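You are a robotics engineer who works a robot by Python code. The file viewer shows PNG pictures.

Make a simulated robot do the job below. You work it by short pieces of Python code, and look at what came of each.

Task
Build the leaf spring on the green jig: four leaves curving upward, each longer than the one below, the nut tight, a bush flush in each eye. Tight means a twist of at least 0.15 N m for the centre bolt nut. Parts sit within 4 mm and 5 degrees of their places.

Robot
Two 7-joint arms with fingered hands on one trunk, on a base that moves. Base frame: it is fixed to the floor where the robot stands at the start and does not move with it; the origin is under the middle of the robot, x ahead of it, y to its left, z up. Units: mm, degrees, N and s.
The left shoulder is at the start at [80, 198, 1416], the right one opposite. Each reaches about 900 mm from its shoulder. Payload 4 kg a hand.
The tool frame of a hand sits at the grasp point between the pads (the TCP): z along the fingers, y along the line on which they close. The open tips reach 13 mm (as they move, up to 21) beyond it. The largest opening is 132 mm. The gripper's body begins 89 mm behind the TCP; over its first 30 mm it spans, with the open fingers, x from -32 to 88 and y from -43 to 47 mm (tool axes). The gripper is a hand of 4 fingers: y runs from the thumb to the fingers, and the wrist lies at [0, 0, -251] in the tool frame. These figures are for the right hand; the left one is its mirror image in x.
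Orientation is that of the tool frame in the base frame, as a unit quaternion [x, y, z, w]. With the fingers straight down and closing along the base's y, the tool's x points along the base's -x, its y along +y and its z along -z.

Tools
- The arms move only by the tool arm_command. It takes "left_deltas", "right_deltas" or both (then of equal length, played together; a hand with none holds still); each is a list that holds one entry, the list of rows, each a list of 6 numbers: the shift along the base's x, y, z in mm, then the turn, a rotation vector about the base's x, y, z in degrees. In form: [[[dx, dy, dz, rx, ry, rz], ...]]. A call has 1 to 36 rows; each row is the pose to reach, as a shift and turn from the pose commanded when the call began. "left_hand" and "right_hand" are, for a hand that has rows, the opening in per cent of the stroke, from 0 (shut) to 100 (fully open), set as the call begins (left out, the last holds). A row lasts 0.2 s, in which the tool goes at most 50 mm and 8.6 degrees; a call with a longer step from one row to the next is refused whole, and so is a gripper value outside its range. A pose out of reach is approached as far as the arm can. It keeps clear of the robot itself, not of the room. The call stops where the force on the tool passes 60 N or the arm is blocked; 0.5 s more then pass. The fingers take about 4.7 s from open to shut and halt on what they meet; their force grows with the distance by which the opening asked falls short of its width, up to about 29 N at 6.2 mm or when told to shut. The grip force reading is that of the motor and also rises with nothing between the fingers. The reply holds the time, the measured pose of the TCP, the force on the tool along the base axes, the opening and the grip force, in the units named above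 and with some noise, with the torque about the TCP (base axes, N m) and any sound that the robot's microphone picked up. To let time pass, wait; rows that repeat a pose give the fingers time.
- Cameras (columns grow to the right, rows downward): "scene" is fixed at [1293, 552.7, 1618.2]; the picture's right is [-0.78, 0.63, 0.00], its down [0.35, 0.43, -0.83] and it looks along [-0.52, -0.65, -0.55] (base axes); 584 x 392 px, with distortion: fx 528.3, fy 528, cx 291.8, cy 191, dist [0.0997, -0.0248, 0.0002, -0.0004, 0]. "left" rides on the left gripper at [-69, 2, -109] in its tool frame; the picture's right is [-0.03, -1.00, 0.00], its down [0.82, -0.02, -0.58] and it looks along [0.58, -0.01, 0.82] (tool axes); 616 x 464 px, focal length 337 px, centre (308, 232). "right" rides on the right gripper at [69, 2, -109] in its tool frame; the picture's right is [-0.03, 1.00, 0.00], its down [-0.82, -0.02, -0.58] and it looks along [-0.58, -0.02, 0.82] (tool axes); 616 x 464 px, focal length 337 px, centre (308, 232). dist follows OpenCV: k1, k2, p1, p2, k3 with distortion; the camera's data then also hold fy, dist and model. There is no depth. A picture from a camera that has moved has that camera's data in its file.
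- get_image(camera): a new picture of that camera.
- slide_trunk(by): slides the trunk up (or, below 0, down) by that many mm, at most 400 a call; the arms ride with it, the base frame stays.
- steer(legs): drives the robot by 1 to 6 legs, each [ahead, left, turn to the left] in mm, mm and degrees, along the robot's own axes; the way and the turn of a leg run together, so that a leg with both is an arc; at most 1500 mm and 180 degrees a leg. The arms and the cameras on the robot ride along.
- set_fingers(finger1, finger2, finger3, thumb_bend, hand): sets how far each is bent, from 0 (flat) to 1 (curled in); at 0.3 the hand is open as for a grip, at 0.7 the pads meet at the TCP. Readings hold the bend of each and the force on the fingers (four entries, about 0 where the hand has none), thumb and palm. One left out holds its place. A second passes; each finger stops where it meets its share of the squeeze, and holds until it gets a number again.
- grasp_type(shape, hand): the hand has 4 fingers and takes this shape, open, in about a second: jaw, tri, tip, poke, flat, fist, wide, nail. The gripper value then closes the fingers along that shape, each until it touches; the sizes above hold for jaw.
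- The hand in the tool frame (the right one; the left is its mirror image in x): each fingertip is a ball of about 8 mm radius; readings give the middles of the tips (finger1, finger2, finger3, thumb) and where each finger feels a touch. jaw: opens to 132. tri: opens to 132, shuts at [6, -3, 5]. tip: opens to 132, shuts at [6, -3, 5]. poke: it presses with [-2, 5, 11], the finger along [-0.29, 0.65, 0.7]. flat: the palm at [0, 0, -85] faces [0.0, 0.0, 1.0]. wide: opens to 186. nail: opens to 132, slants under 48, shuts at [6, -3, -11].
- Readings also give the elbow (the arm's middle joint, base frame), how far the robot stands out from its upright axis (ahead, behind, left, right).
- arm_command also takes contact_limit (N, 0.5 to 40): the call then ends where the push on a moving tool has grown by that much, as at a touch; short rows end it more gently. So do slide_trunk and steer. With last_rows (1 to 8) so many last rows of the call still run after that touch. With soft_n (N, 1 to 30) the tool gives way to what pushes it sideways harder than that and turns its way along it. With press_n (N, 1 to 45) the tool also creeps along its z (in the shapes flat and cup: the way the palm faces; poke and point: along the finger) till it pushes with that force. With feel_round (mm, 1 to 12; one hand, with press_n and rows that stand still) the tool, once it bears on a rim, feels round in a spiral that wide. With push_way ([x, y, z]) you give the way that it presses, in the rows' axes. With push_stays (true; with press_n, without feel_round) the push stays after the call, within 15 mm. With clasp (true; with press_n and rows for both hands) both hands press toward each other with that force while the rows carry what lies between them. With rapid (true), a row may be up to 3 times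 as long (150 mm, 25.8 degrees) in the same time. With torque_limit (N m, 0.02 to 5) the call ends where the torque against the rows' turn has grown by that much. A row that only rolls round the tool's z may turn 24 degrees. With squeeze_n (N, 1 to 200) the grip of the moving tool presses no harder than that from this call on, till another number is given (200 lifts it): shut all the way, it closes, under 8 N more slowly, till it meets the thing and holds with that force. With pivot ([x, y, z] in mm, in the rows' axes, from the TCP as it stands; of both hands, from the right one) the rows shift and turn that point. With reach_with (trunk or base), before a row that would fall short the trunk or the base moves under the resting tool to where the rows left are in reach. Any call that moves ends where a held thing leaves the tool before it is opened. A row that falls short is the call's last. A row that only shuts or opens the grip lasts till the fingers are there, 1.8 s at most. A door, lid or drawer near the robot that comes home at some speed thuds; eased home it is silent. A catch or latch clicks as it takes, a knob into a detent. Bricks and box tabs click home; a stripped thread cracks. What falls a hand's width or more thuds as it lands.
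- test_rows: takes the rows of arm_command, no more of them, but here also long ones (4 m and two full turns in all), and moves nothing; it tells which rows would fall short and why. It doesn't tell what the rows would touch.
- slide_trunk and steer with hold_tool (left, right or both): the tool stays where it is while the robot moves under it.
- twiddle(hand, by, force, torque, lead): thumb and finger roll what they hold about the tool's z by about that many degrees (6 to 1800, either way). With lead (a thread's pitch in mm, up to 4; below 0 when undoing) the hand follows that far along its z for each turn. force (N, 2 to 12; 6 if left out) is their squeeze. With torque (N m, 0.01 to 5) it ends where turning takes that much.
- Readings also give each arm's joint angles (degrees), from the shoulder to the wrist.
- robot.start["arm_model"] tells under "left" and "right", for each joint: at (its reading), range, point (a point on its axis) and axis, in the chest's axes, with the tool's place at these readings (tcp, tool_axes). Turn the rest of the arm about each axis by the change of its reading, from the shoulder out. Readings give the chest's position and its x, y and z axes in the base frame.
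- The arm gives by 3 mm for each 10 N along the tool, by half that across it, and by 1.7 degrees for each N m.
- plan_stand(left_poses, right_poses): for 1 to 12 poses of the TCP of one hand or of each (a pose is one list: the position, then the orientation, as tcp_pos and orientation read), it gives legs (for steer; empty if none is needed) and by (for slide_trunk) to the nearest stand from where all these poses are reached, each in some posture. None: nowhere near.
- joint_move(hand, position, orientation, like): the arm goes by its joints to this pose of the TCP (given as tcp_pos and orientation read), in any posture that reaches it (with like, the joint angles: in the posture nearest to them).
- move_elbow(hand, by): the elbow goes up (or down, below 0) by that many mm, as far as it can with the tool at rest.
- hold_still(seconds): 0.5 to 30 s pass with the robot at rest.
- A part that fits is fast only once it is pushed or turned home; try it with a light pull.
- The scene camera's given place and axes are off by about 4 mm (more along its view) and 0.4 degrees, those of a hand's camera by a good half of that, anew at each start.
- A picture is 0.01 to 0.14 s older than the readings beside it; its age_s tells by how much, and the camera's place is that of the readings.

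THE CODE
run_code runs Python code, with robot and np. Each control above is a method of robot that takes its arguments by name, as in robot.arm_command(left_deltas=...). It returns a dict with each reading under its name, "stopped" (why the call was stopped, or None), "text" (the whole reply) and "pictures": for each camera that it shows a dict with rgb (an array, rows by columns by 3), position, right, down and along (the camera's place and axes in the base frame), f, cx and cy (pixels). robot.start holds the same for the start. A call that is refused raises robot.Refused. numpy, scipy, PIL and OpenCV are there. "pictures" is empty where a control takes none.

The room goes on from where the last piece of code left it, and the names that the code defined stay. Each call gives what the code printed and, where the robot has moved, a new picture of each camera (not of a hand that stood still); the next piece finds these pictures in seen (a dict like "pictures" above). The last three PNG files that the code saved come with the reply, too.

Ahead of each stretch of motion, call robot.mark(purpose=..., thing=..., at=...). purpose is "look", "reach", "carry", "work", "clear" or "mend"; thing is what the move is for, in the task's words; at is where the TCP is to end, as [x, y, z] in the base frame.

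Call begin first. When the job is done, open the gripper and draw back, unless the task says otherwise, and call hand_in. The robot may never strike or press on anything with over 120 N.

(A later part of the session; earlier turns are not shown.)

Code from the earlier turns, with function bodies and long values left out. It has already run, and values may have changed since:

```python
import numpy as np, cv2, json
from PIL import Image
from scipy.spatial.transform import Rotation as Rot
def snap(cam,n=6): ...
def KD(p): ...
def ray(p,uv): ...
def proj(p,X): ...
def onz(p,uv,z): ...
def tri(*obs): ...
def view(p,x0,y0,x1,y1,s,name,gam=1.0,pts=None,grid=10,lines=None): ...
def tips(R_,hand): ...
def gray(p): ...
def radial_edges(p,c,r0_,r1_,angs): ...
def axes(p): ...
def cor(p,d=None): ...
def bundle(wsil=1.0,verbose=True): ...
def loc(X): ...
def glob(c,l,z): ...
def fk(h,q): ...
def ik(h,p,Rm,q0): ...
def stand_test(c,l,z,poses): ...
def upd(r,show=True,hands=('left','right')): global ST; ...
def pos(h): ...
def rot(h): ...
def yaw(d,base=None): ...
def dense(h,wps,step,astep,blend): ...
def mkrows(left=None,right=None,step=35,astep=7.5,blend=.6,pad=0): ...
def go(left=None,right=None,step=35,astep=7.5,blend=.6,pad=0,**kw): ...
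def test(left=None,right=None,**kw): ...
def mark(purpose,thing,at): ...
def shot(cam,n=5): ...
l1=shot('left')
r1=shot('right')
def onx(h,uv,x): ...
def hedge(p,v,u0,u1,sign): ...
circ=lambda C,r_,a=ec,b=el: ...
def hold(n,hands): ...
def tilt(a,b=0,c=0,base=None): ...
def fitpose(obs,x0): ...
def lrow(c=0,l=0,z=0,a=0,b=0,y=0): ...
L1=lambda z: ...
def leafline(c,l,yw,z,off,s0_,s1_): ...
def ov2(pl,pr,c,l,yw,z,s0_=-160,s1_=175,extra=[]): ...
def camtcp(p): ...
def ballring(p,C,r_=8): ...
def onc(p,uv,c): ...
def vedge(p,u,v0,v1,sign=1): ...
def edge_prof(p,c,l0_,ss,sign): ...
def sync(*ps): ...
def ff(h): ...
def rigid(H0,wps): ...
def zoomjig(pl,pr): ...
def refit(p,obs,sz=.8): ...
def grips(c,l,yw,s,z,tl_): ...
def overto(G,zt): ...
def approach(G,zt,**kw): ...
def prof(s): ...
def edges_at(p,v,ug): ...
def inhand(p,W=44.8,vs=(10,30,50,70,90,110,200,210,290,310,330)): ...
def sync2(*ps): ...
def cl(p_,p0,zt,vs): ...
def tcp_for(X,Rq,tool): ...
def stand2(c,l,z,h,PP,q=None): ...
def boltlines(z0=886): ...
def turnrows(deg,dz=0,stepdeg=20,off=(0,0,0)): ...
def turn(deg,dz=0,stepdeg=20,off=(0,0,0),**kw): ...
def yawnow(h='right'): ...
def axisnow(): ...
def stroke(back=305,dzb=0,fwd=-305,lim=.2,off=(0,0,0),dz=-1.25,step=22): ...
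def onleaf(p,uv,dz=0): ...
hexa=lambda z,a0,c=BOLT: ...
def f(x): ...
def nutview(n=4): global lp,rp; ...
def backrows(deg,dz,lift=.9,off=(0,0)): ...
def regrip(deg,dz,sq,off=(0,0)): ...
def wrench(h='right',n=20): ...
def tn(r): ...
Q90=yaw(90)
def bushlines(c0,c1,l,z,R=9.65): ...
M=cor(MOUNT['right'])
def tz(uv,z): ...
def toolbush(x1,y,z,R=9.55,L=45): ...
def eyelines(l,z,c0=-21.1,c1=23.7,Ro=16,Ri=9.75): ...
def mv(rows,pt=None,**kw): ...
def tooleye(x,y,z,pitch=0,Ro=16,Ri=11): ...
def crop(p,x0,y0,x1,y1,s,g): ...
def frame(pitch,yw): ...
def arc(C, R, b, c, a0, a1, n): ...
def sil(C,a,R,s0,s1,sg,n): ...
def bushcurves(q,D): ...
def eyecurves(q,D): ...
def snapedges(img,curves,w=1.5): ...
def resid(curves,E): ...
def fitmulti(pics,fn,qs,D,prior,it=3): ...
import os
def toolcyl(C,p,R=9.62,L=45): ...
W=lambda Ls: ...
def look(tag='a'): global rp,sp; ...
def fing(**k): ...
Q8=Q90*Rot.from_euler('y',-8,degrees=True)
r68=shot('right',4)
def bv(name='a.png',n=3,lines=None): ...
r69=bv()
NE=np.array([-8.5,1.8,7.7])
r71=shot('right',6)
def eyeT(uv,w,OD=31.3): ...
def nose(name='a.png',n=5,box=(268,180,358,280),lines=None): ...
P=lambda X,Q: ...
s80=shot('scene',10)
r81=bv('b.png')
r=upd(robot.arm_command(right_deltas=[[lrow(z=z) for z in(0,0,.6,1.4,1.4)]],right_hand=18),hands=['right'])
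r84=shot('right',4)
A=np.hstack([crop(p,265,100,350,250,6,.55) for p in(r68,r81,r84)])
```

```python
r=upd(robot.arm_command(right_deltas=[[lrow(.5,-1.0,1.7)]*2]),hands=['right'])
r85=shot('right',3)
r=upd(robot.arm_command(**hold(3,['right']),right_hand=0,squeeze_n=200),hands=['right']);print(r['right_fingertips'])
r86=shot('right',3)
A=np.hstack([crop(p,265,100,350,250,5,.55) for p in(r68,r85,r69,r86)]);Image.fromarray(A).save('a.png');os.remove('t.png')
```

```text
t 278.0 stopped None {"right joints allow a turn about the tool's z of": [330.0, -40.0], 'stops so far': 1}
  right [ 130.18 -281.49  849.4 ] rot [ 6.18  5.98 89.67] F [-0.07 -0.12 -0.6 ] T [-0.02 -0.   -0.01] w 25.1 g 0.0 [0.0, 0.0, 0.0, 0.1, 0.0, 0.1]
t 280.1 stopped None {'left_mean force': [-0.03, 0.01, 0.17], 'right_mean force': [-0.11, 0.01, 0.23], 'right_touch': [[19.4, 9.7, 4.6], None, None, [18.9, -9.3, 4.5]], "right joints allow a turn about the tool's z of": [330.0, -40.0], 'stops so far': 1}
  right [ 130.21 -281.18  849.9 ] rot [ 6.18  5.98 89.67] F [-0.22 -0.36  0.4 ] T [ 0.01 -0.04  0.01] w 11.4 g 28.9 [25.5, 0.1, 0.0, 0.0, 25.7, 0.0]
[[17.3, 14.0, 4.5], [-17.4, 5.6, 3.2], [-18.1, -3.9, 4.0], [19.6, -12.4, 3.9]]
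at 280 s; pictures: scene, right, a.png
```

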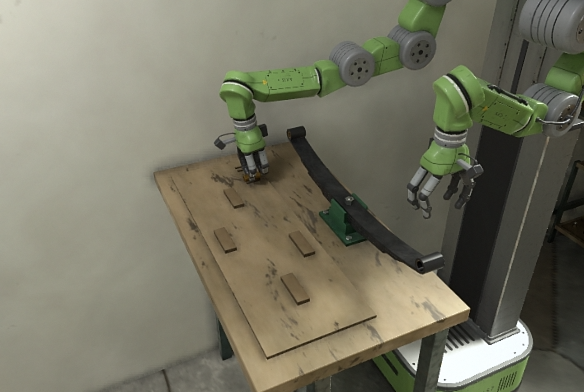

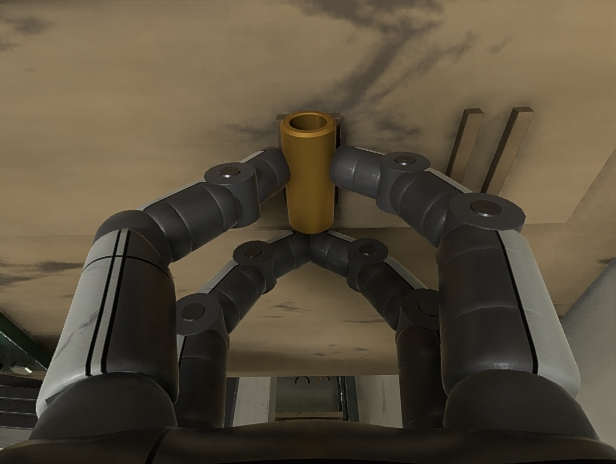

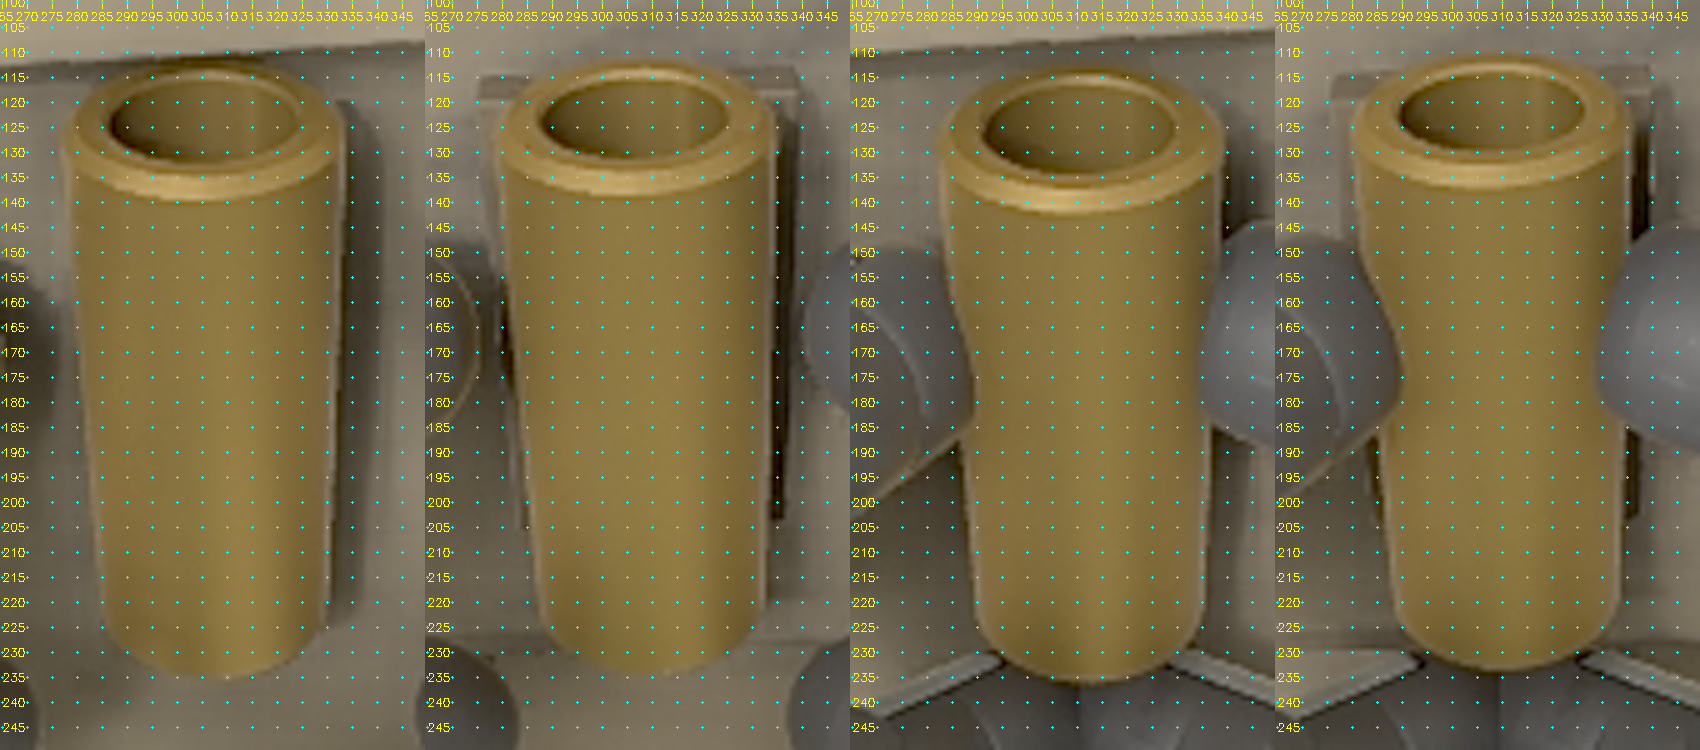

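```python
r=fing(finger2=.51,finger3=.51)
mark('carry','bush',tcp_for(glob(6,297.5,937),Q8,NE))
r=upd(robot.arm_command(right_deltas=[[lrow(z=z) for z in(3,10,20,26)]]),hands=['right']);print(r['right_fingertips'])
r87=shot('right',4)
A=np.hstack([crop(p,255,100,365,250,5,.55) for p in(r71,r86,r87)]);Image.fromarray(A).save('a.png');os.remove('t.png')
```

```text
281.2 F [-0.04  0.91  0.92] [25.3, 0.0, 0.0, 0.0, 25.7, 0.0] [[17.3, 14.0, 4.5], [-18.9, 29.0, 5.4], [-17.7, -27.8, 5.5], [19.6, -12.4, 3.9]] [[19.1, 10.2, 4.3], None, None, [19.1, -9.3, 4.4]] [0.67, 0.57, 0.58, 0.65] [ 130.11 -281.2   849.9 ]
t 282.4 stopped None {'right_touch': [[18.5, 9.9, 4.7], None, None, [18.5, -8.8, 4.4]], "right joints allow a turn about the tool's z of": [340.0, -30.0], 'stops so far': 1}
  right [ 130.61 -284.17  876.  ] rot [ 6.01  5.96 89.67] F [ 0.08 -1.21 -0.5 ] T [0.01 0.02 0.01] w 12.5 g 24.4 [24.8, 0.0, 0.0, 0.1, 24.6, 0.0]
[[17.3, 14.0, 4.5], [-18.9, 29.0, 5.4], [-18.2, -29.0, 6.0], [19.6, -12.4, 3.9]]
at 282 s; pictures: scene, right, a.png
```

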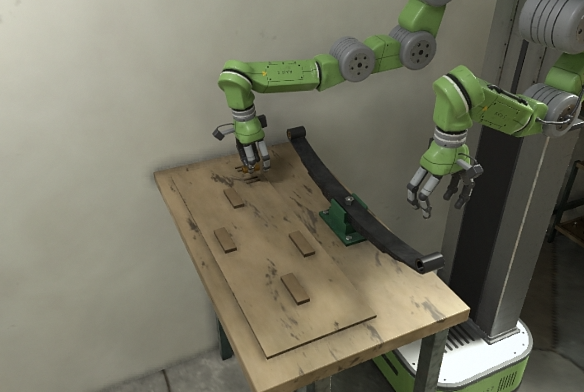

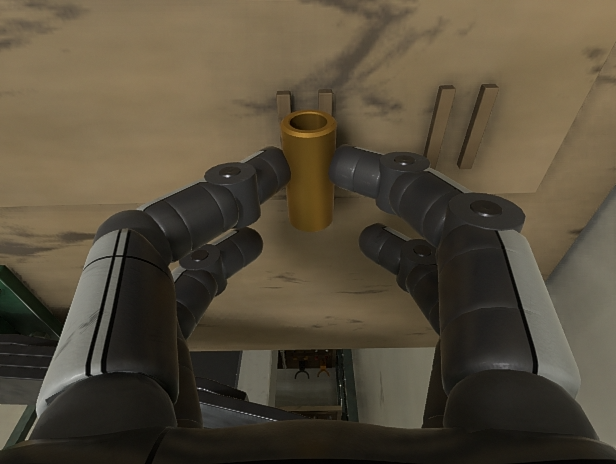

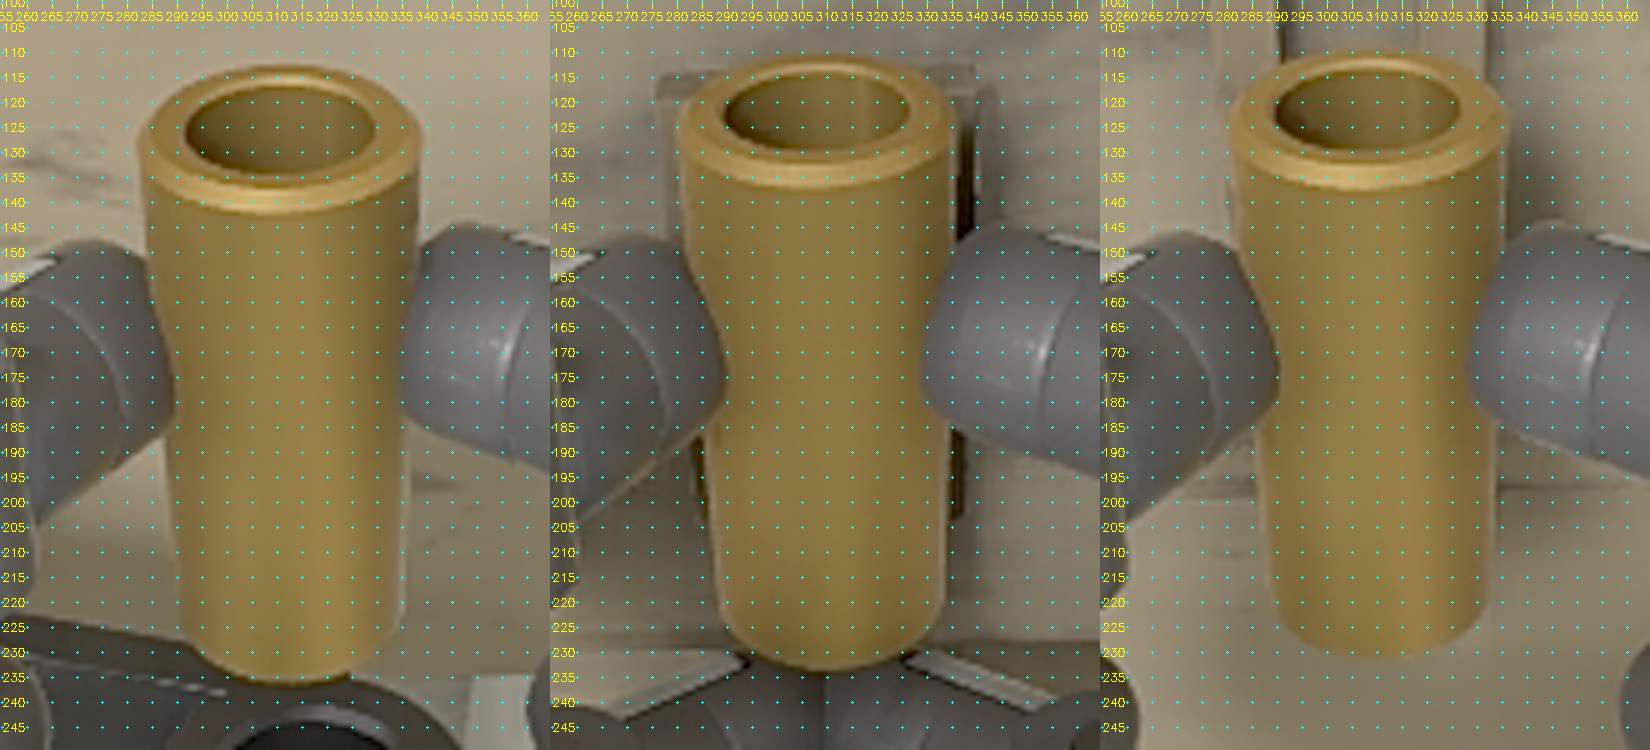

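```python
r=upd(robot.hold_still(seconds=1.0),hands=['right'])
r88=shot('right',6)
def prof(p,v0,v1,u0,u1):
    im=p['rgb'][v0:v1,u0:u1].astype(float);return (im[...,0]-im[...,2])
for p in(r86,r87,r88):
    a=prof(p,170,178,275,345).mean(0);a=np.clip((a-a[:5].mean())/(a[25:45].mean()-a[:5].mean()),0,1)
    g=p['rgb'][215:245,300:320].astype(float)[...,2].mean(1);d=np.gradient(g);k=d.argmax();w=d[k-2:k+3]
    print(a.sum(),215+(np.arange(k-2,k+3)*w).sum()/w.sum())
A=np.hstack([crop(p,255,100,365,250,5,.55) for p in(r87,r88)]+[crop({'rgb':np.clip(128+4*(r88['rgb'].astype(int)-r87['rgb']),0,255).astype(np.uint8)},255,100,365,250,5,1)]);Image.fromarray(A).save('a.png');os.remove('t.png')
```

```text
t 283.4 stopped None {'left_mean force': [-0.27, 0.15, 0.02], 'right_mean force': [-0.14, 0.01, -0.61], 'right_touch': [[19.4, 10.2, 5.1], None, None, [18.5, -9.6, 5.0]], 'stops so far': 1}
  right [ 130.37 -284.02  875.7 ] rot [ 6.18  5.98 89.67] F [ 0.15  0.65 -1.  ] T [-0.01 -0.    0.02] w 12.5 g 24.8 [24.6, 0.1, 0.0, 0.0, 24.6, 0.0]
36.33719931271477 217.46511627906978
34.3122848431199 230.93269230769232
34.18667479179362 230.91611479028697
at 283 s; pictures: scene, a.png
```

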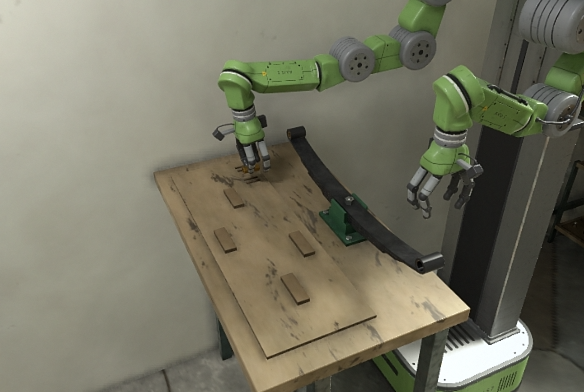

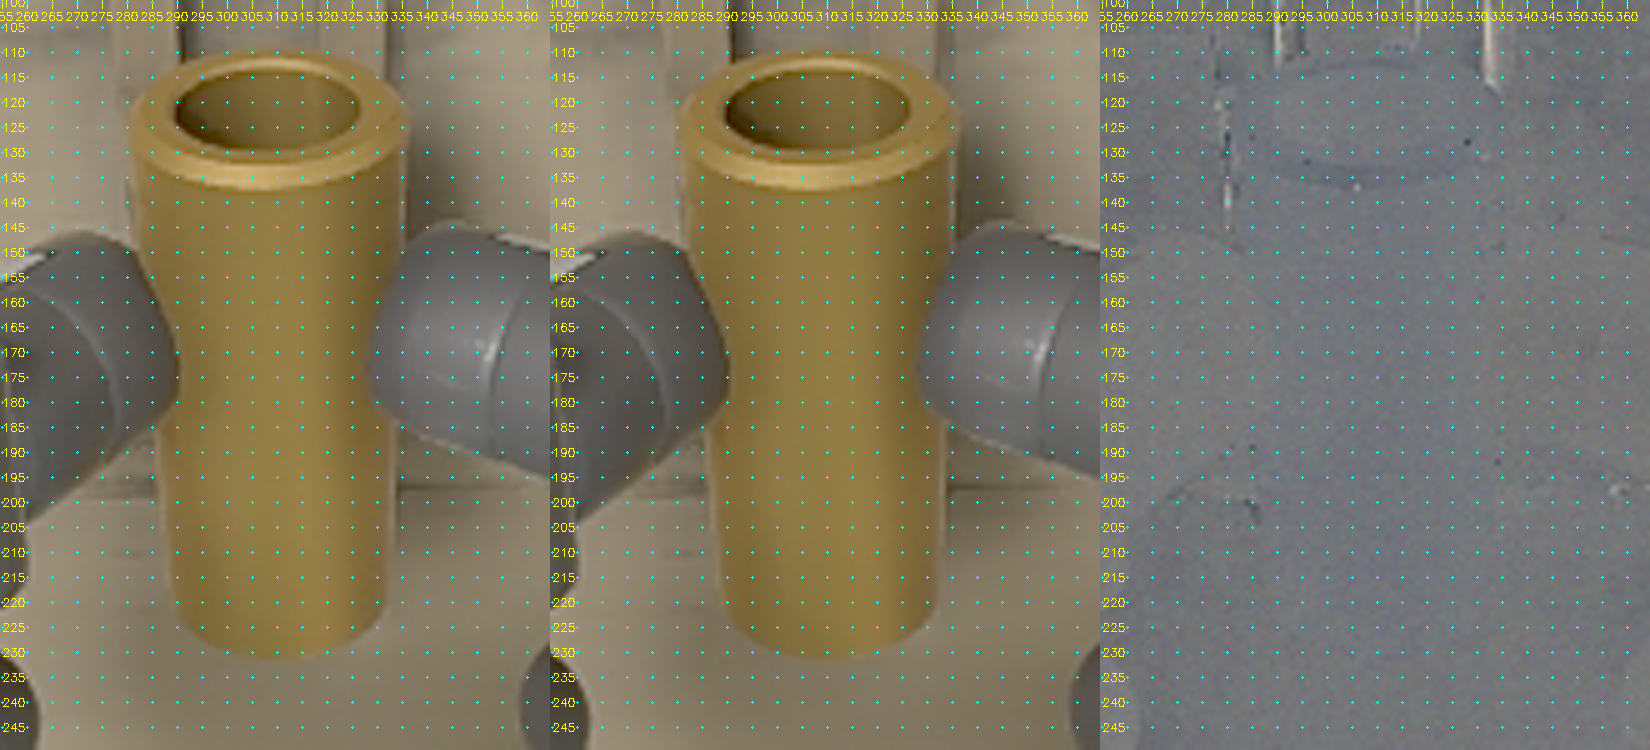

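```python
sync2(r88)
NE=np.array([-7.9,.7,10.3]);Qb=Q90*Rot.from_euler('y',-9.2,degrees=True)
view(M|{'rgb':r88['rgb']},255,100,365,250,7,'c.png',.55,lines=toolcyl(NE,9.2,9.5))
Rw=[(tcp_for(glob(118,-250,905),Qb,NE),Qb),(tcp_for(glob(105,-140,935),Qb,NE),Qb),(tcp_for(glob(90,-33,937),Qb,NE),Qb)]
print(robot.test_rows(**mkrows(None,Rw+[(tcp_for(glob(-5,-33,937),Qb,NE),Qb)]))['text'][:200])
fp=np.array([glob(c,l,0) for c,l in((-154,233),(-154,400),(-154,565),(-430,565),(-704,565),(-704,400),(-704,233))])
view(cor(s80),0,0,584,392,2,'a.png',.5,lines=[fp],grid=50)
view(cor(l1),0,0,616,464,2,'b.png',.5,lines=[fp],grid=50)
```

```text
sync right [ 130.57 -282.88  875.38] [ 6.19  6.04 89.59]
every row is in reach
right fingertips at the last pose, as now bent (base frame): [[554.0, -228.0, 939.0], [516.0, -234.0, 943.0], [529.0, -178.0, 943.0], [561.0, -202.0, 939.0]]
at 283 s; pictures: scene, c.png, a.png, b.png
```

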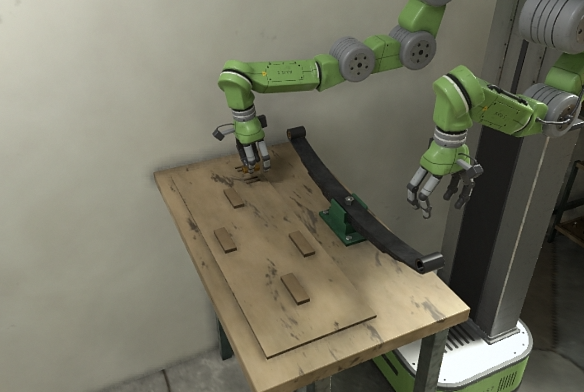

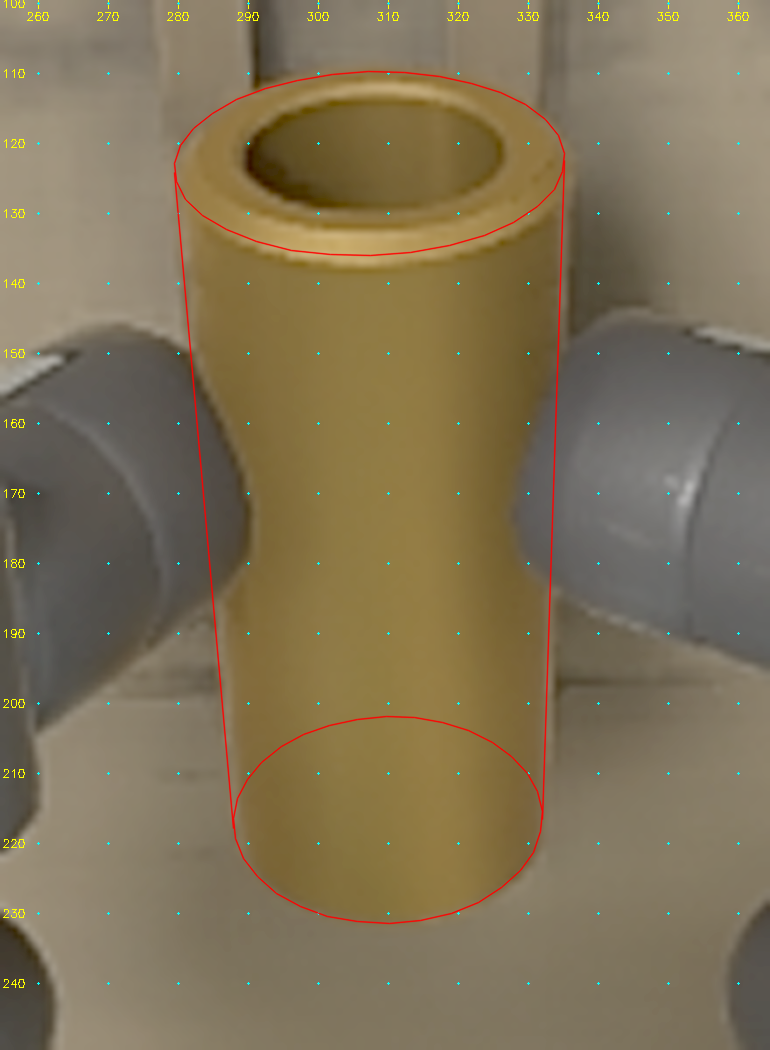

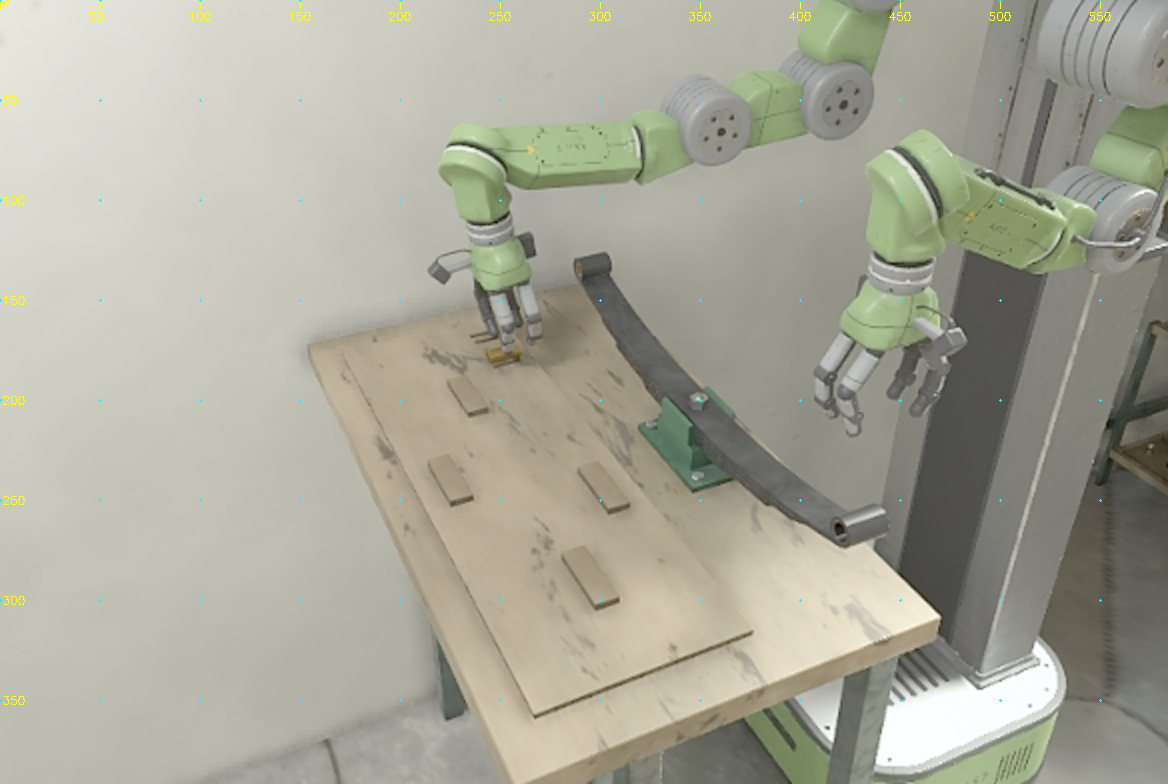

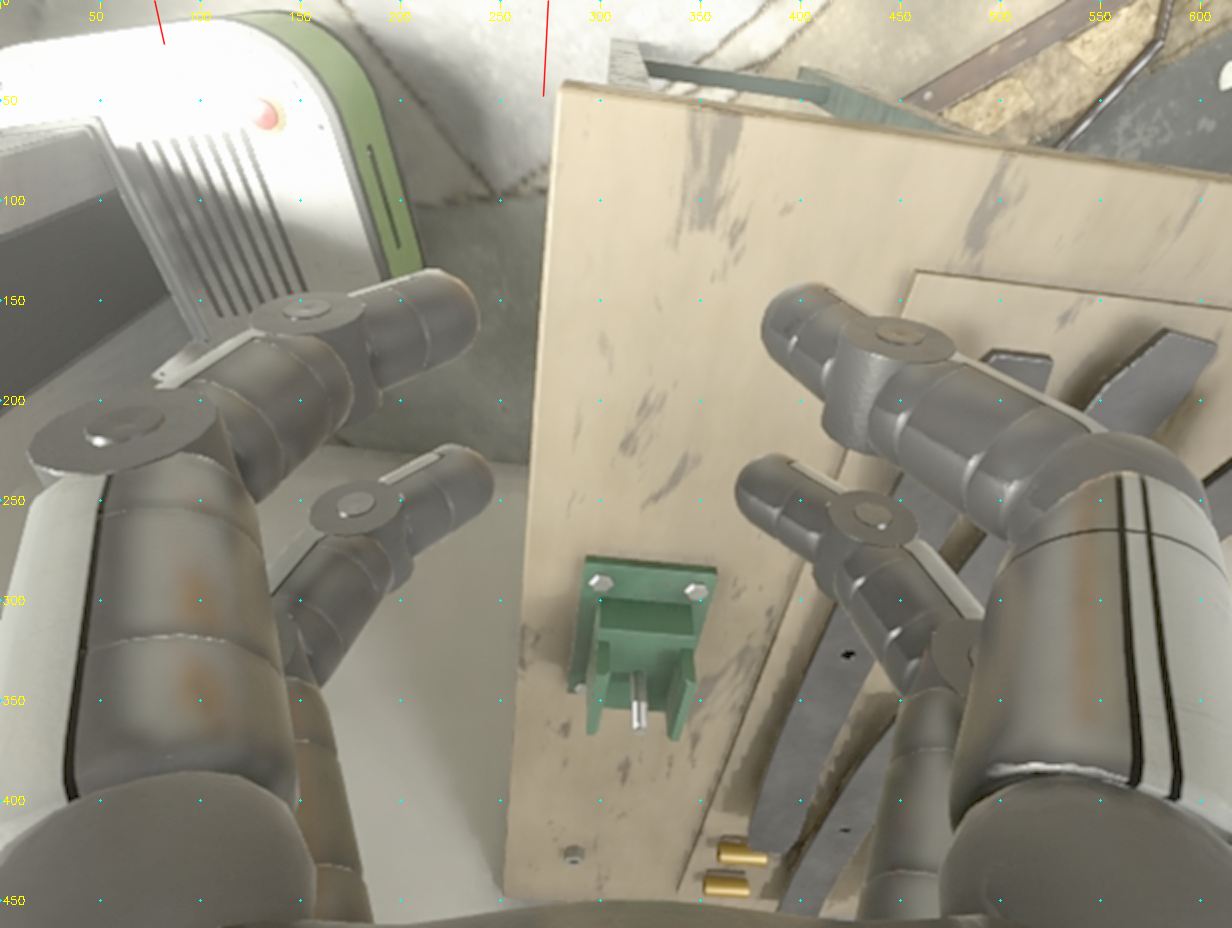

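```python
for L in(0,20,47):
    print(L,robot.test_rows(**mkrows(None,Rw[:2]+[(tcp_for(glob(75,L,937),Qb,NE),Qb),(tcp_for(glob(-5,L,937),Qb,NE),Qb)]))['text'][:120])
G_=np.array([glob(c,l,0) for c in np.linspace(-704,-154,8) for l in np.linspace(330,570,6)])
sc_=[]
for k,v in list(globals().items()):
    if isinstance(v,dict) and 'st' in v and 'rgb' in v:
        q=cor(v);uv=proj(q,G_);ok=((G_-q['position'])@q['along']>0)&(uv[:,0]>0)&(uv[:,0]<v['rgb'].shape[1])&(uv[:,1]>0)&(uv[:,1]<min(420,v['rgb'].shape[0]));sc_.append((ok.sum(),k))
sc_.sort(reverse=True);print(sc_[:40])
view(cor(r1),0,0,616,464,2,'a.png',.5,pts=G_,grid=50)
kk=[k for n,k in sc_ if k[0]=='l'][0];view(cor(globals()[kk]),0,0,616,464,2,'b.png',.6,pts=G_,grid=50)
```

```text
0 every row is in reach
right fingertips at the last pose, as now bent (base frame): [[562.0, -196.0, 939.0], [523.0, -202
20 every row is in reach
right fingertips at the last pose, as now bent (base frame): [[566.0, -177.0, 939.0], [528.0, -183
47 every row is in reach
right fingertips at the last pose, as now bent (base frame): [[573.0, -150.0, 939.0], [534.0, -157
[(np.int64(48), 'rp'), (np.int64(48), 'r88'), (np.int64(48), 'r87'), (np.int64(48), 'r86'), (np.int64(48), 'r85'), (np.int64(48), 'r84'), (np.int64(48), 'r83'), (np.int64(48), 'r82'), (np.int64(48), 'r81'), (np.int64(48), 'r80'), (np.int64(48), 'r75'), (np.int64(48), 'r71'), (np.int64(48), 'r66'), (np.int64(48), 'r65'), (np.int64(48), 'r64'), (np.int64(48), 'r63'), (np.int64(48), 'r62'), (np.int64(48), 'r61'), (np.int64(48), 'r60'), (np.int64(48), 'r59'), (np.int64(48), 'r58'), (np.int64(48), 'r57'), (np.int64(48), 'r56'), (np.int64(48), 'r55'), (np.int64(48), 'r54'), (np.int64(48), 'r53'), (np.int64(48), 'r52'), (np.int64(48), 'r51'), (np.int64(48), 'r45'), (np.int64(48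), 'r44'), (np.int64(48), 'r43'), (np.int64(48), 'r42'), (np.int64(48), 'r41'), (np.int64(48), 'r40'), (np.int64(48), 'r39'), (np.int64(48), 'r38'), (np.int64(48), 'r37'), (np.int64(48), 'r36'), (np.int64(48), 'r35'), (np.int64(48), 'r34')]
at 283 s; pictures: scene, a.png, b.png
```

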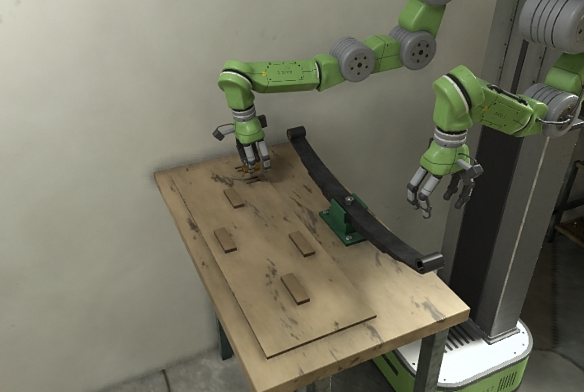

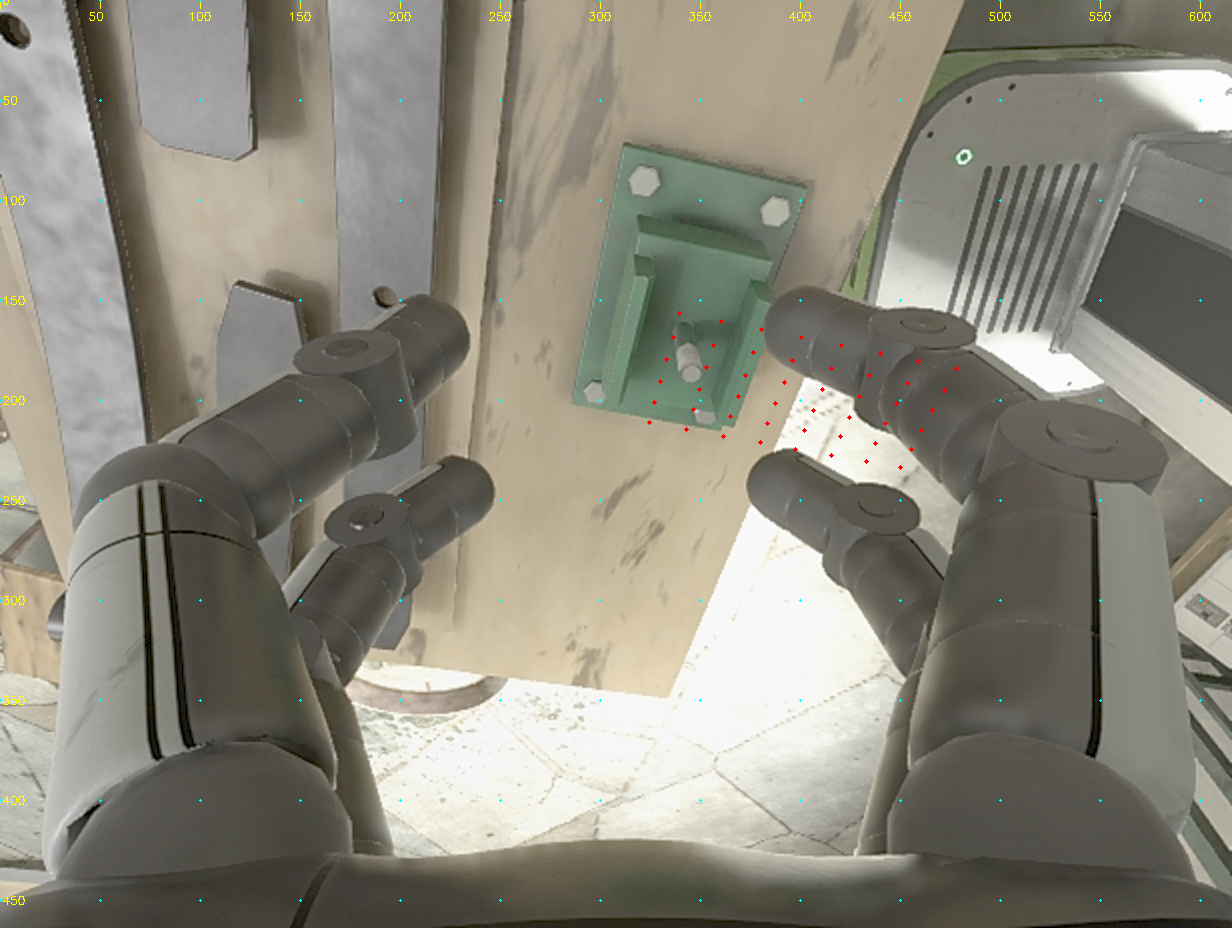

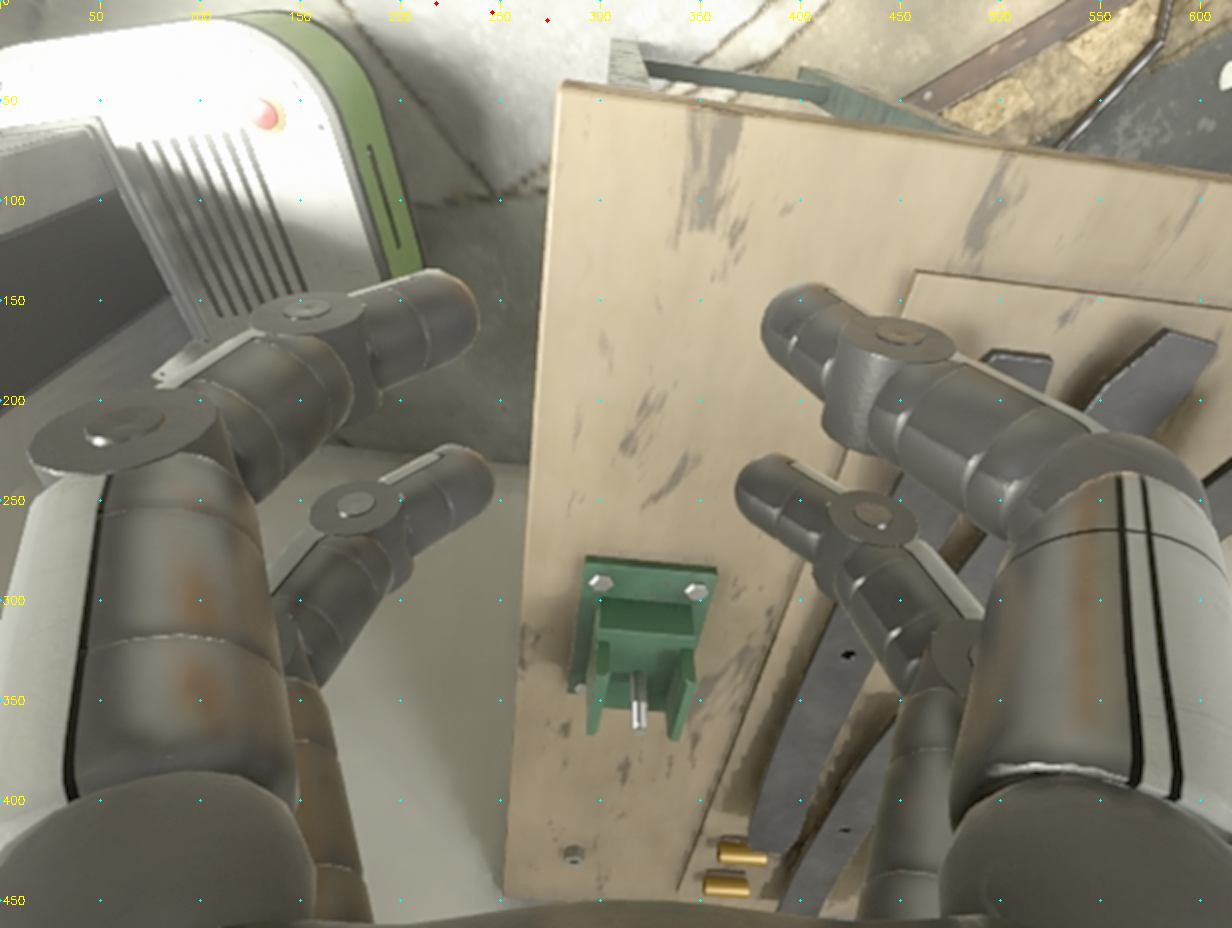

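```python
NE=np.array([-8.0,.95,10.2])
Rw=[(tcp_for(glob(118,-250,905),Qb,NE),Qb),(tcp_for(glob(100,-130,935),Qb,NE),Qb),(tcp_for(glob(78,-3,937),Qb,NE),Qb)]
r=go(None,Rw,step=30,blend=.9)
assert not r['stopped'] and min(ff('right')[[0,3]])>20
r=upd(robot.steer(legs=[[1,300,0]]));print(r['robot x, y, heading'])
r89=shot('right',6);s89=shot('scene',12);sync2(r89);print(loc(pos('right')+rot('right').apply(NE)))
view(cor(r89),245,100,385,380,4,'a.png',.5,lines=eyelines(298,936.5,-21,24,15.75,11),grid=10)
view(cor(s89),350,200,470,300,9,'b.png',.55,lines=eyelines(298,936.5,-21,24,15.75,11)+W(toolcyl(NE,9.2,9.5)[:2]))
```

```text
t 287.0 stopped None {'right_touch': [[19.5, 10.2, 5.0], None, None, [18.6, -8.7, 5.4]], "right joints allow a turn about the tool's z of": [300.0, -60.0], 'stops so far': 1}
  right [ 86.83  -2.44 946.8 ] rot [ 7.1   7.55 89.93] F [ 0.73  0.38 -2.1 ] T [0.   0.   0.02] w 12.5 g 24.3 [24.7, 0.0, 0.0, 0.1, 24.7, 0.0]
t 289.8 stopped None {'right_touch': [[19.1, 9.8, 5.2], None, None, [19.2, -9.6, 5.2]], 'stops so far': 1}
  left [-106.97  482.65  964.2 ] rot [-0.25  0.05  0.16] F [ 0.15  0.24 -1.3 ] T [ 0.   -0.05 -0.03] w 62.7 g 0.1 [0.2, 0.0, 0.0, 0.0, 0.0, 0.0]
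  right [ 83.71 301.51 946.3 ] rot [ 6.9   7.71 90.16] F [0.07 0.12 0.5 ] T [-0.01 -0.03 -0.02] w 12.5 g 25.0 [24.7, 0.0, 0.0, 0.1, 24.7, 0.0]
[180.6, 169.5, -13.1]
sync right [ 84.28 302.37 946.04] [ 6.92  7.61 90.32]
[ 74.76 301.27 937.27]
at 290 s; pictures: scene, right, left, a.png, b.png
```

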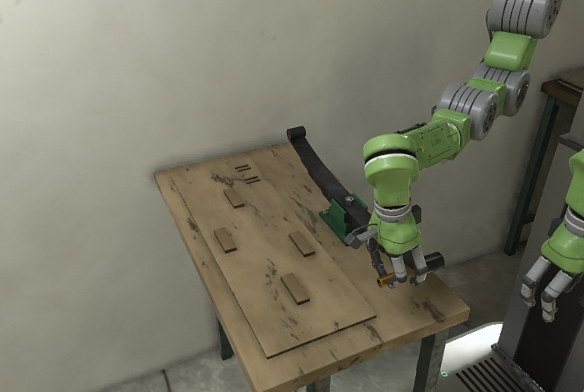

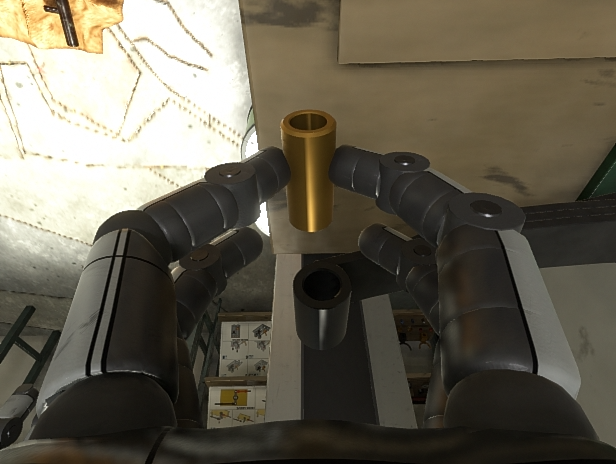

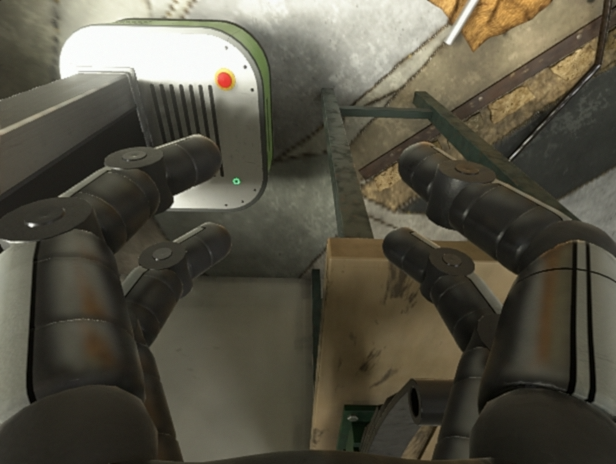

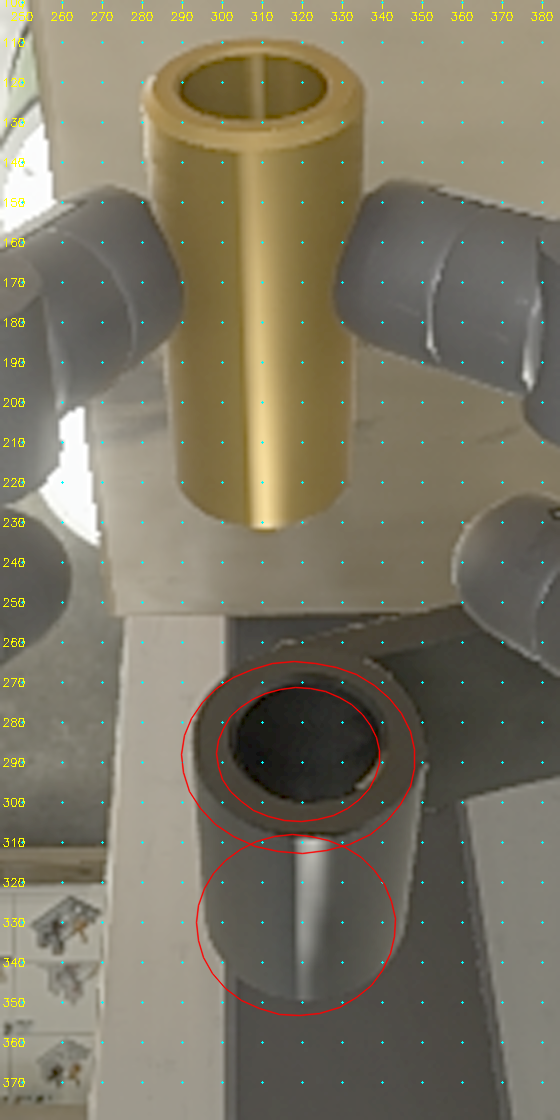

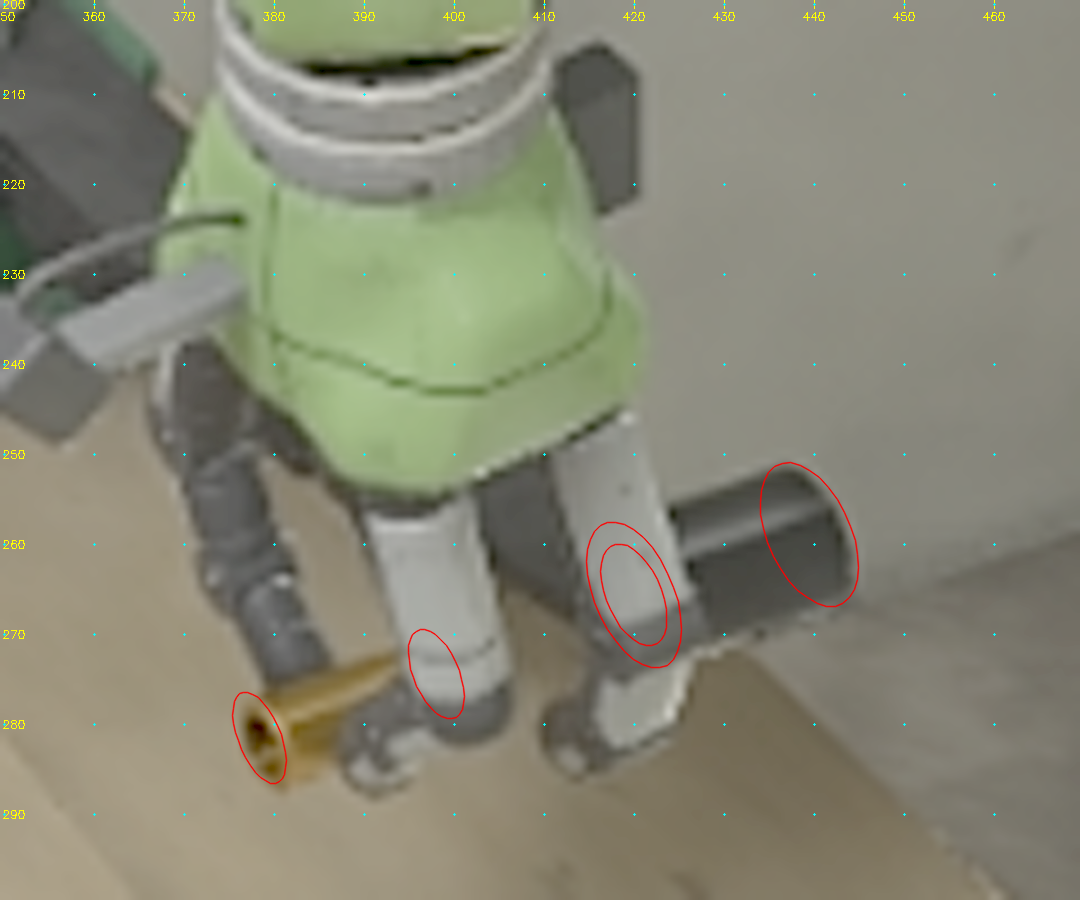

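```python
NE1=np.array([-8.5,1.8,7.7])
def rel(uv,w,N,OD,pitch):
    d=eyeT(uv,w,OD)-N;a,b,c=frame(pitch,0);return np.array([d@a,-d@b,-d@c])
for OD in(31.1,31.3,31.5,31.7):
    print(OD,'r71',rel((316.8,258.8),66.3,NE1,OD,10.0),'r72',rel((312.8,224.7),71.3,NE1,OD,10.0),'r73',rel((311.0,193.7),79.5,NE1,OD,10.1),'| now',rel((321.5,283.9),58,NE,OD,9.3))
A=np.hstack([crop(r71,275,225,360,340,8,.42),crop(r89,280,245,365,360,8,.42)]);Image.fromarray(A).save('a.png');os.remove('t.png')
```

```text
31.1 r71 [-22.08  -1.62   1.95] r72 [-3.04 -0.07 -1.53] r73 [16.09  0.39  0.65] | now [-49.05  -4.96  -1.07]
31.3 r71 [-22.86  -1.63   1.29] r72 [-3.7  -0.08 -2.21] r73 [15.55  0.39 -0.01] | now [-49.99  -4.99  -1.77]
31.5 r71 [-23.64  -1.64   0.64] r72 [-4.36 -0.08 -2.89] r73 [15.01  0.39 -0.68] | now [-50.94  -5.02  -2.47]
31.7 r71 [-24.42  -1.66  -0.02] r72 [-5.02 -0.08 -3.57] r73 [14.47  0.4  -1.34] | now [-51.89  -5.04  -3.17]
at 290 s; pictures: a.png
```

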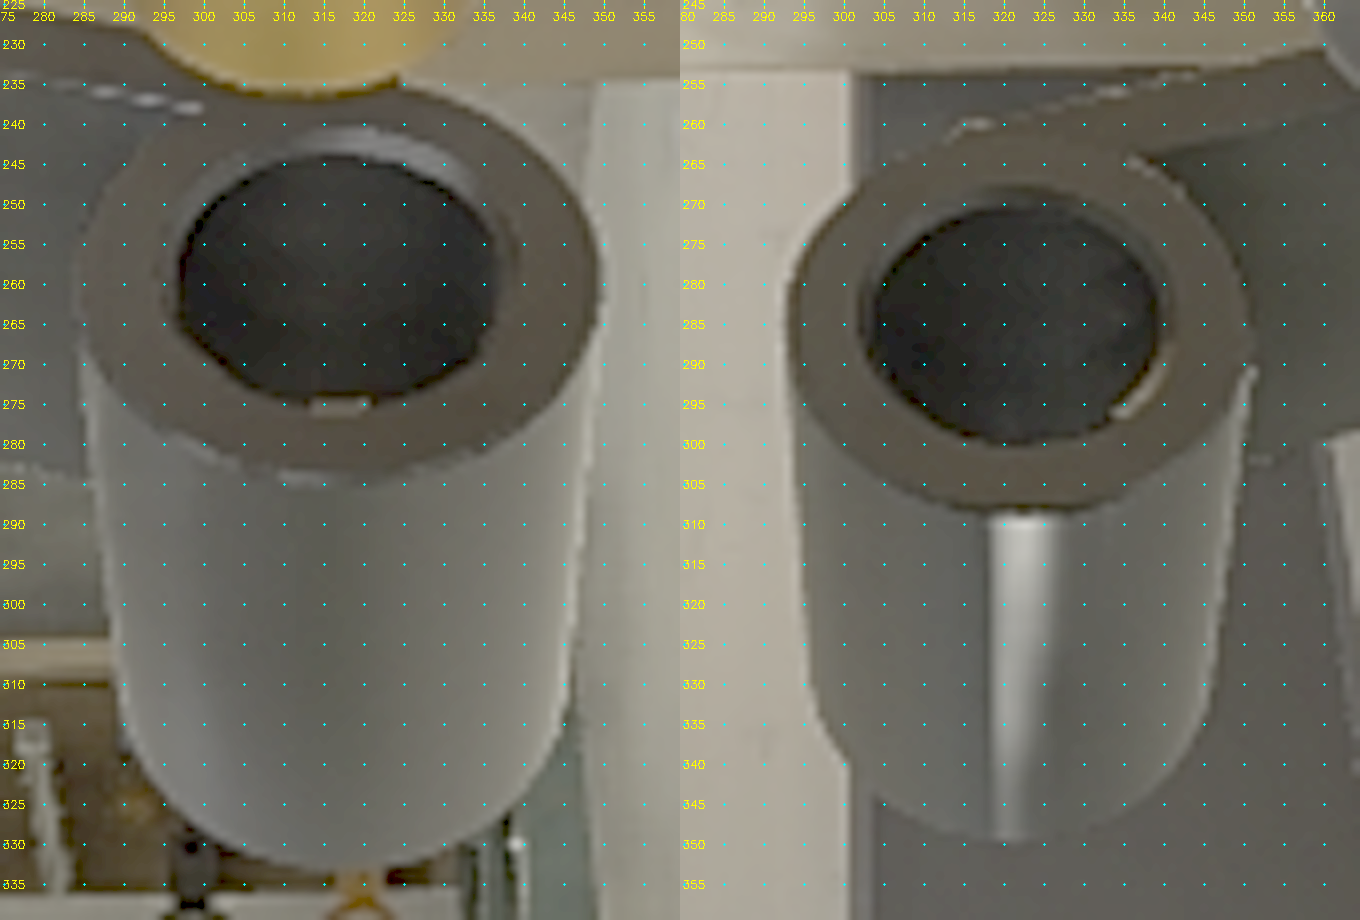

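```python
r=mv([lrow(-c,-5.2*g,-2.0*g,y=-.3*g) for c,g in((4,.4),(12,.85),(20,1),(25.5,1),(28,1))],NE)
r90=shot('right',6);sync2(r90)
a_,b_,c_=frame(9.3,0)
view(M|{'rgb':r90['rgb']},268,205,358,335,8,'a.png',.42,grid=5)
view(M|{'rgb':r90['rgb']},255,100,370,335,5,'b.png',.45,lines=toolcyl(NE,9.2,9.5)+tooleye(*(NE-22*a_),9.3,15.65,10.8))
```

```text
t 291.0 stopped None {'right_touch': [[18.7, 9.9, 4.9], None, None, [18.6, -8.7, 5.1]], "right joints allow a turn about the tool's z of": [300.0, -60.0], 'stops so far': 1}
  right [ 57.05 297.32 944.3 ] rot [ 6.84  7.43 90.3 ] F [-0.46 -0.21 -0.2 ] T [0.02 0.   0.02] w 12.5 g 24.6 [24.6, 0.0, 0.0, 0.0, 24.7, 0.0]
  left [-105.93  482.18  964.4 ] rot [-0.09  0.07  0.16] F [-0.1  -0.44  0.4 ] T [-0.03 -0.01 -0.02] w 62.7 g 0.1 [0.0, 0.0, 0.1, 0.0, 0.0, 0.1]
sync right [ 56.84 297.24 944.37] [ 6.94  7.42 90.3 ]
at 291 s; pictures: scene, right, a.png, b.png
```

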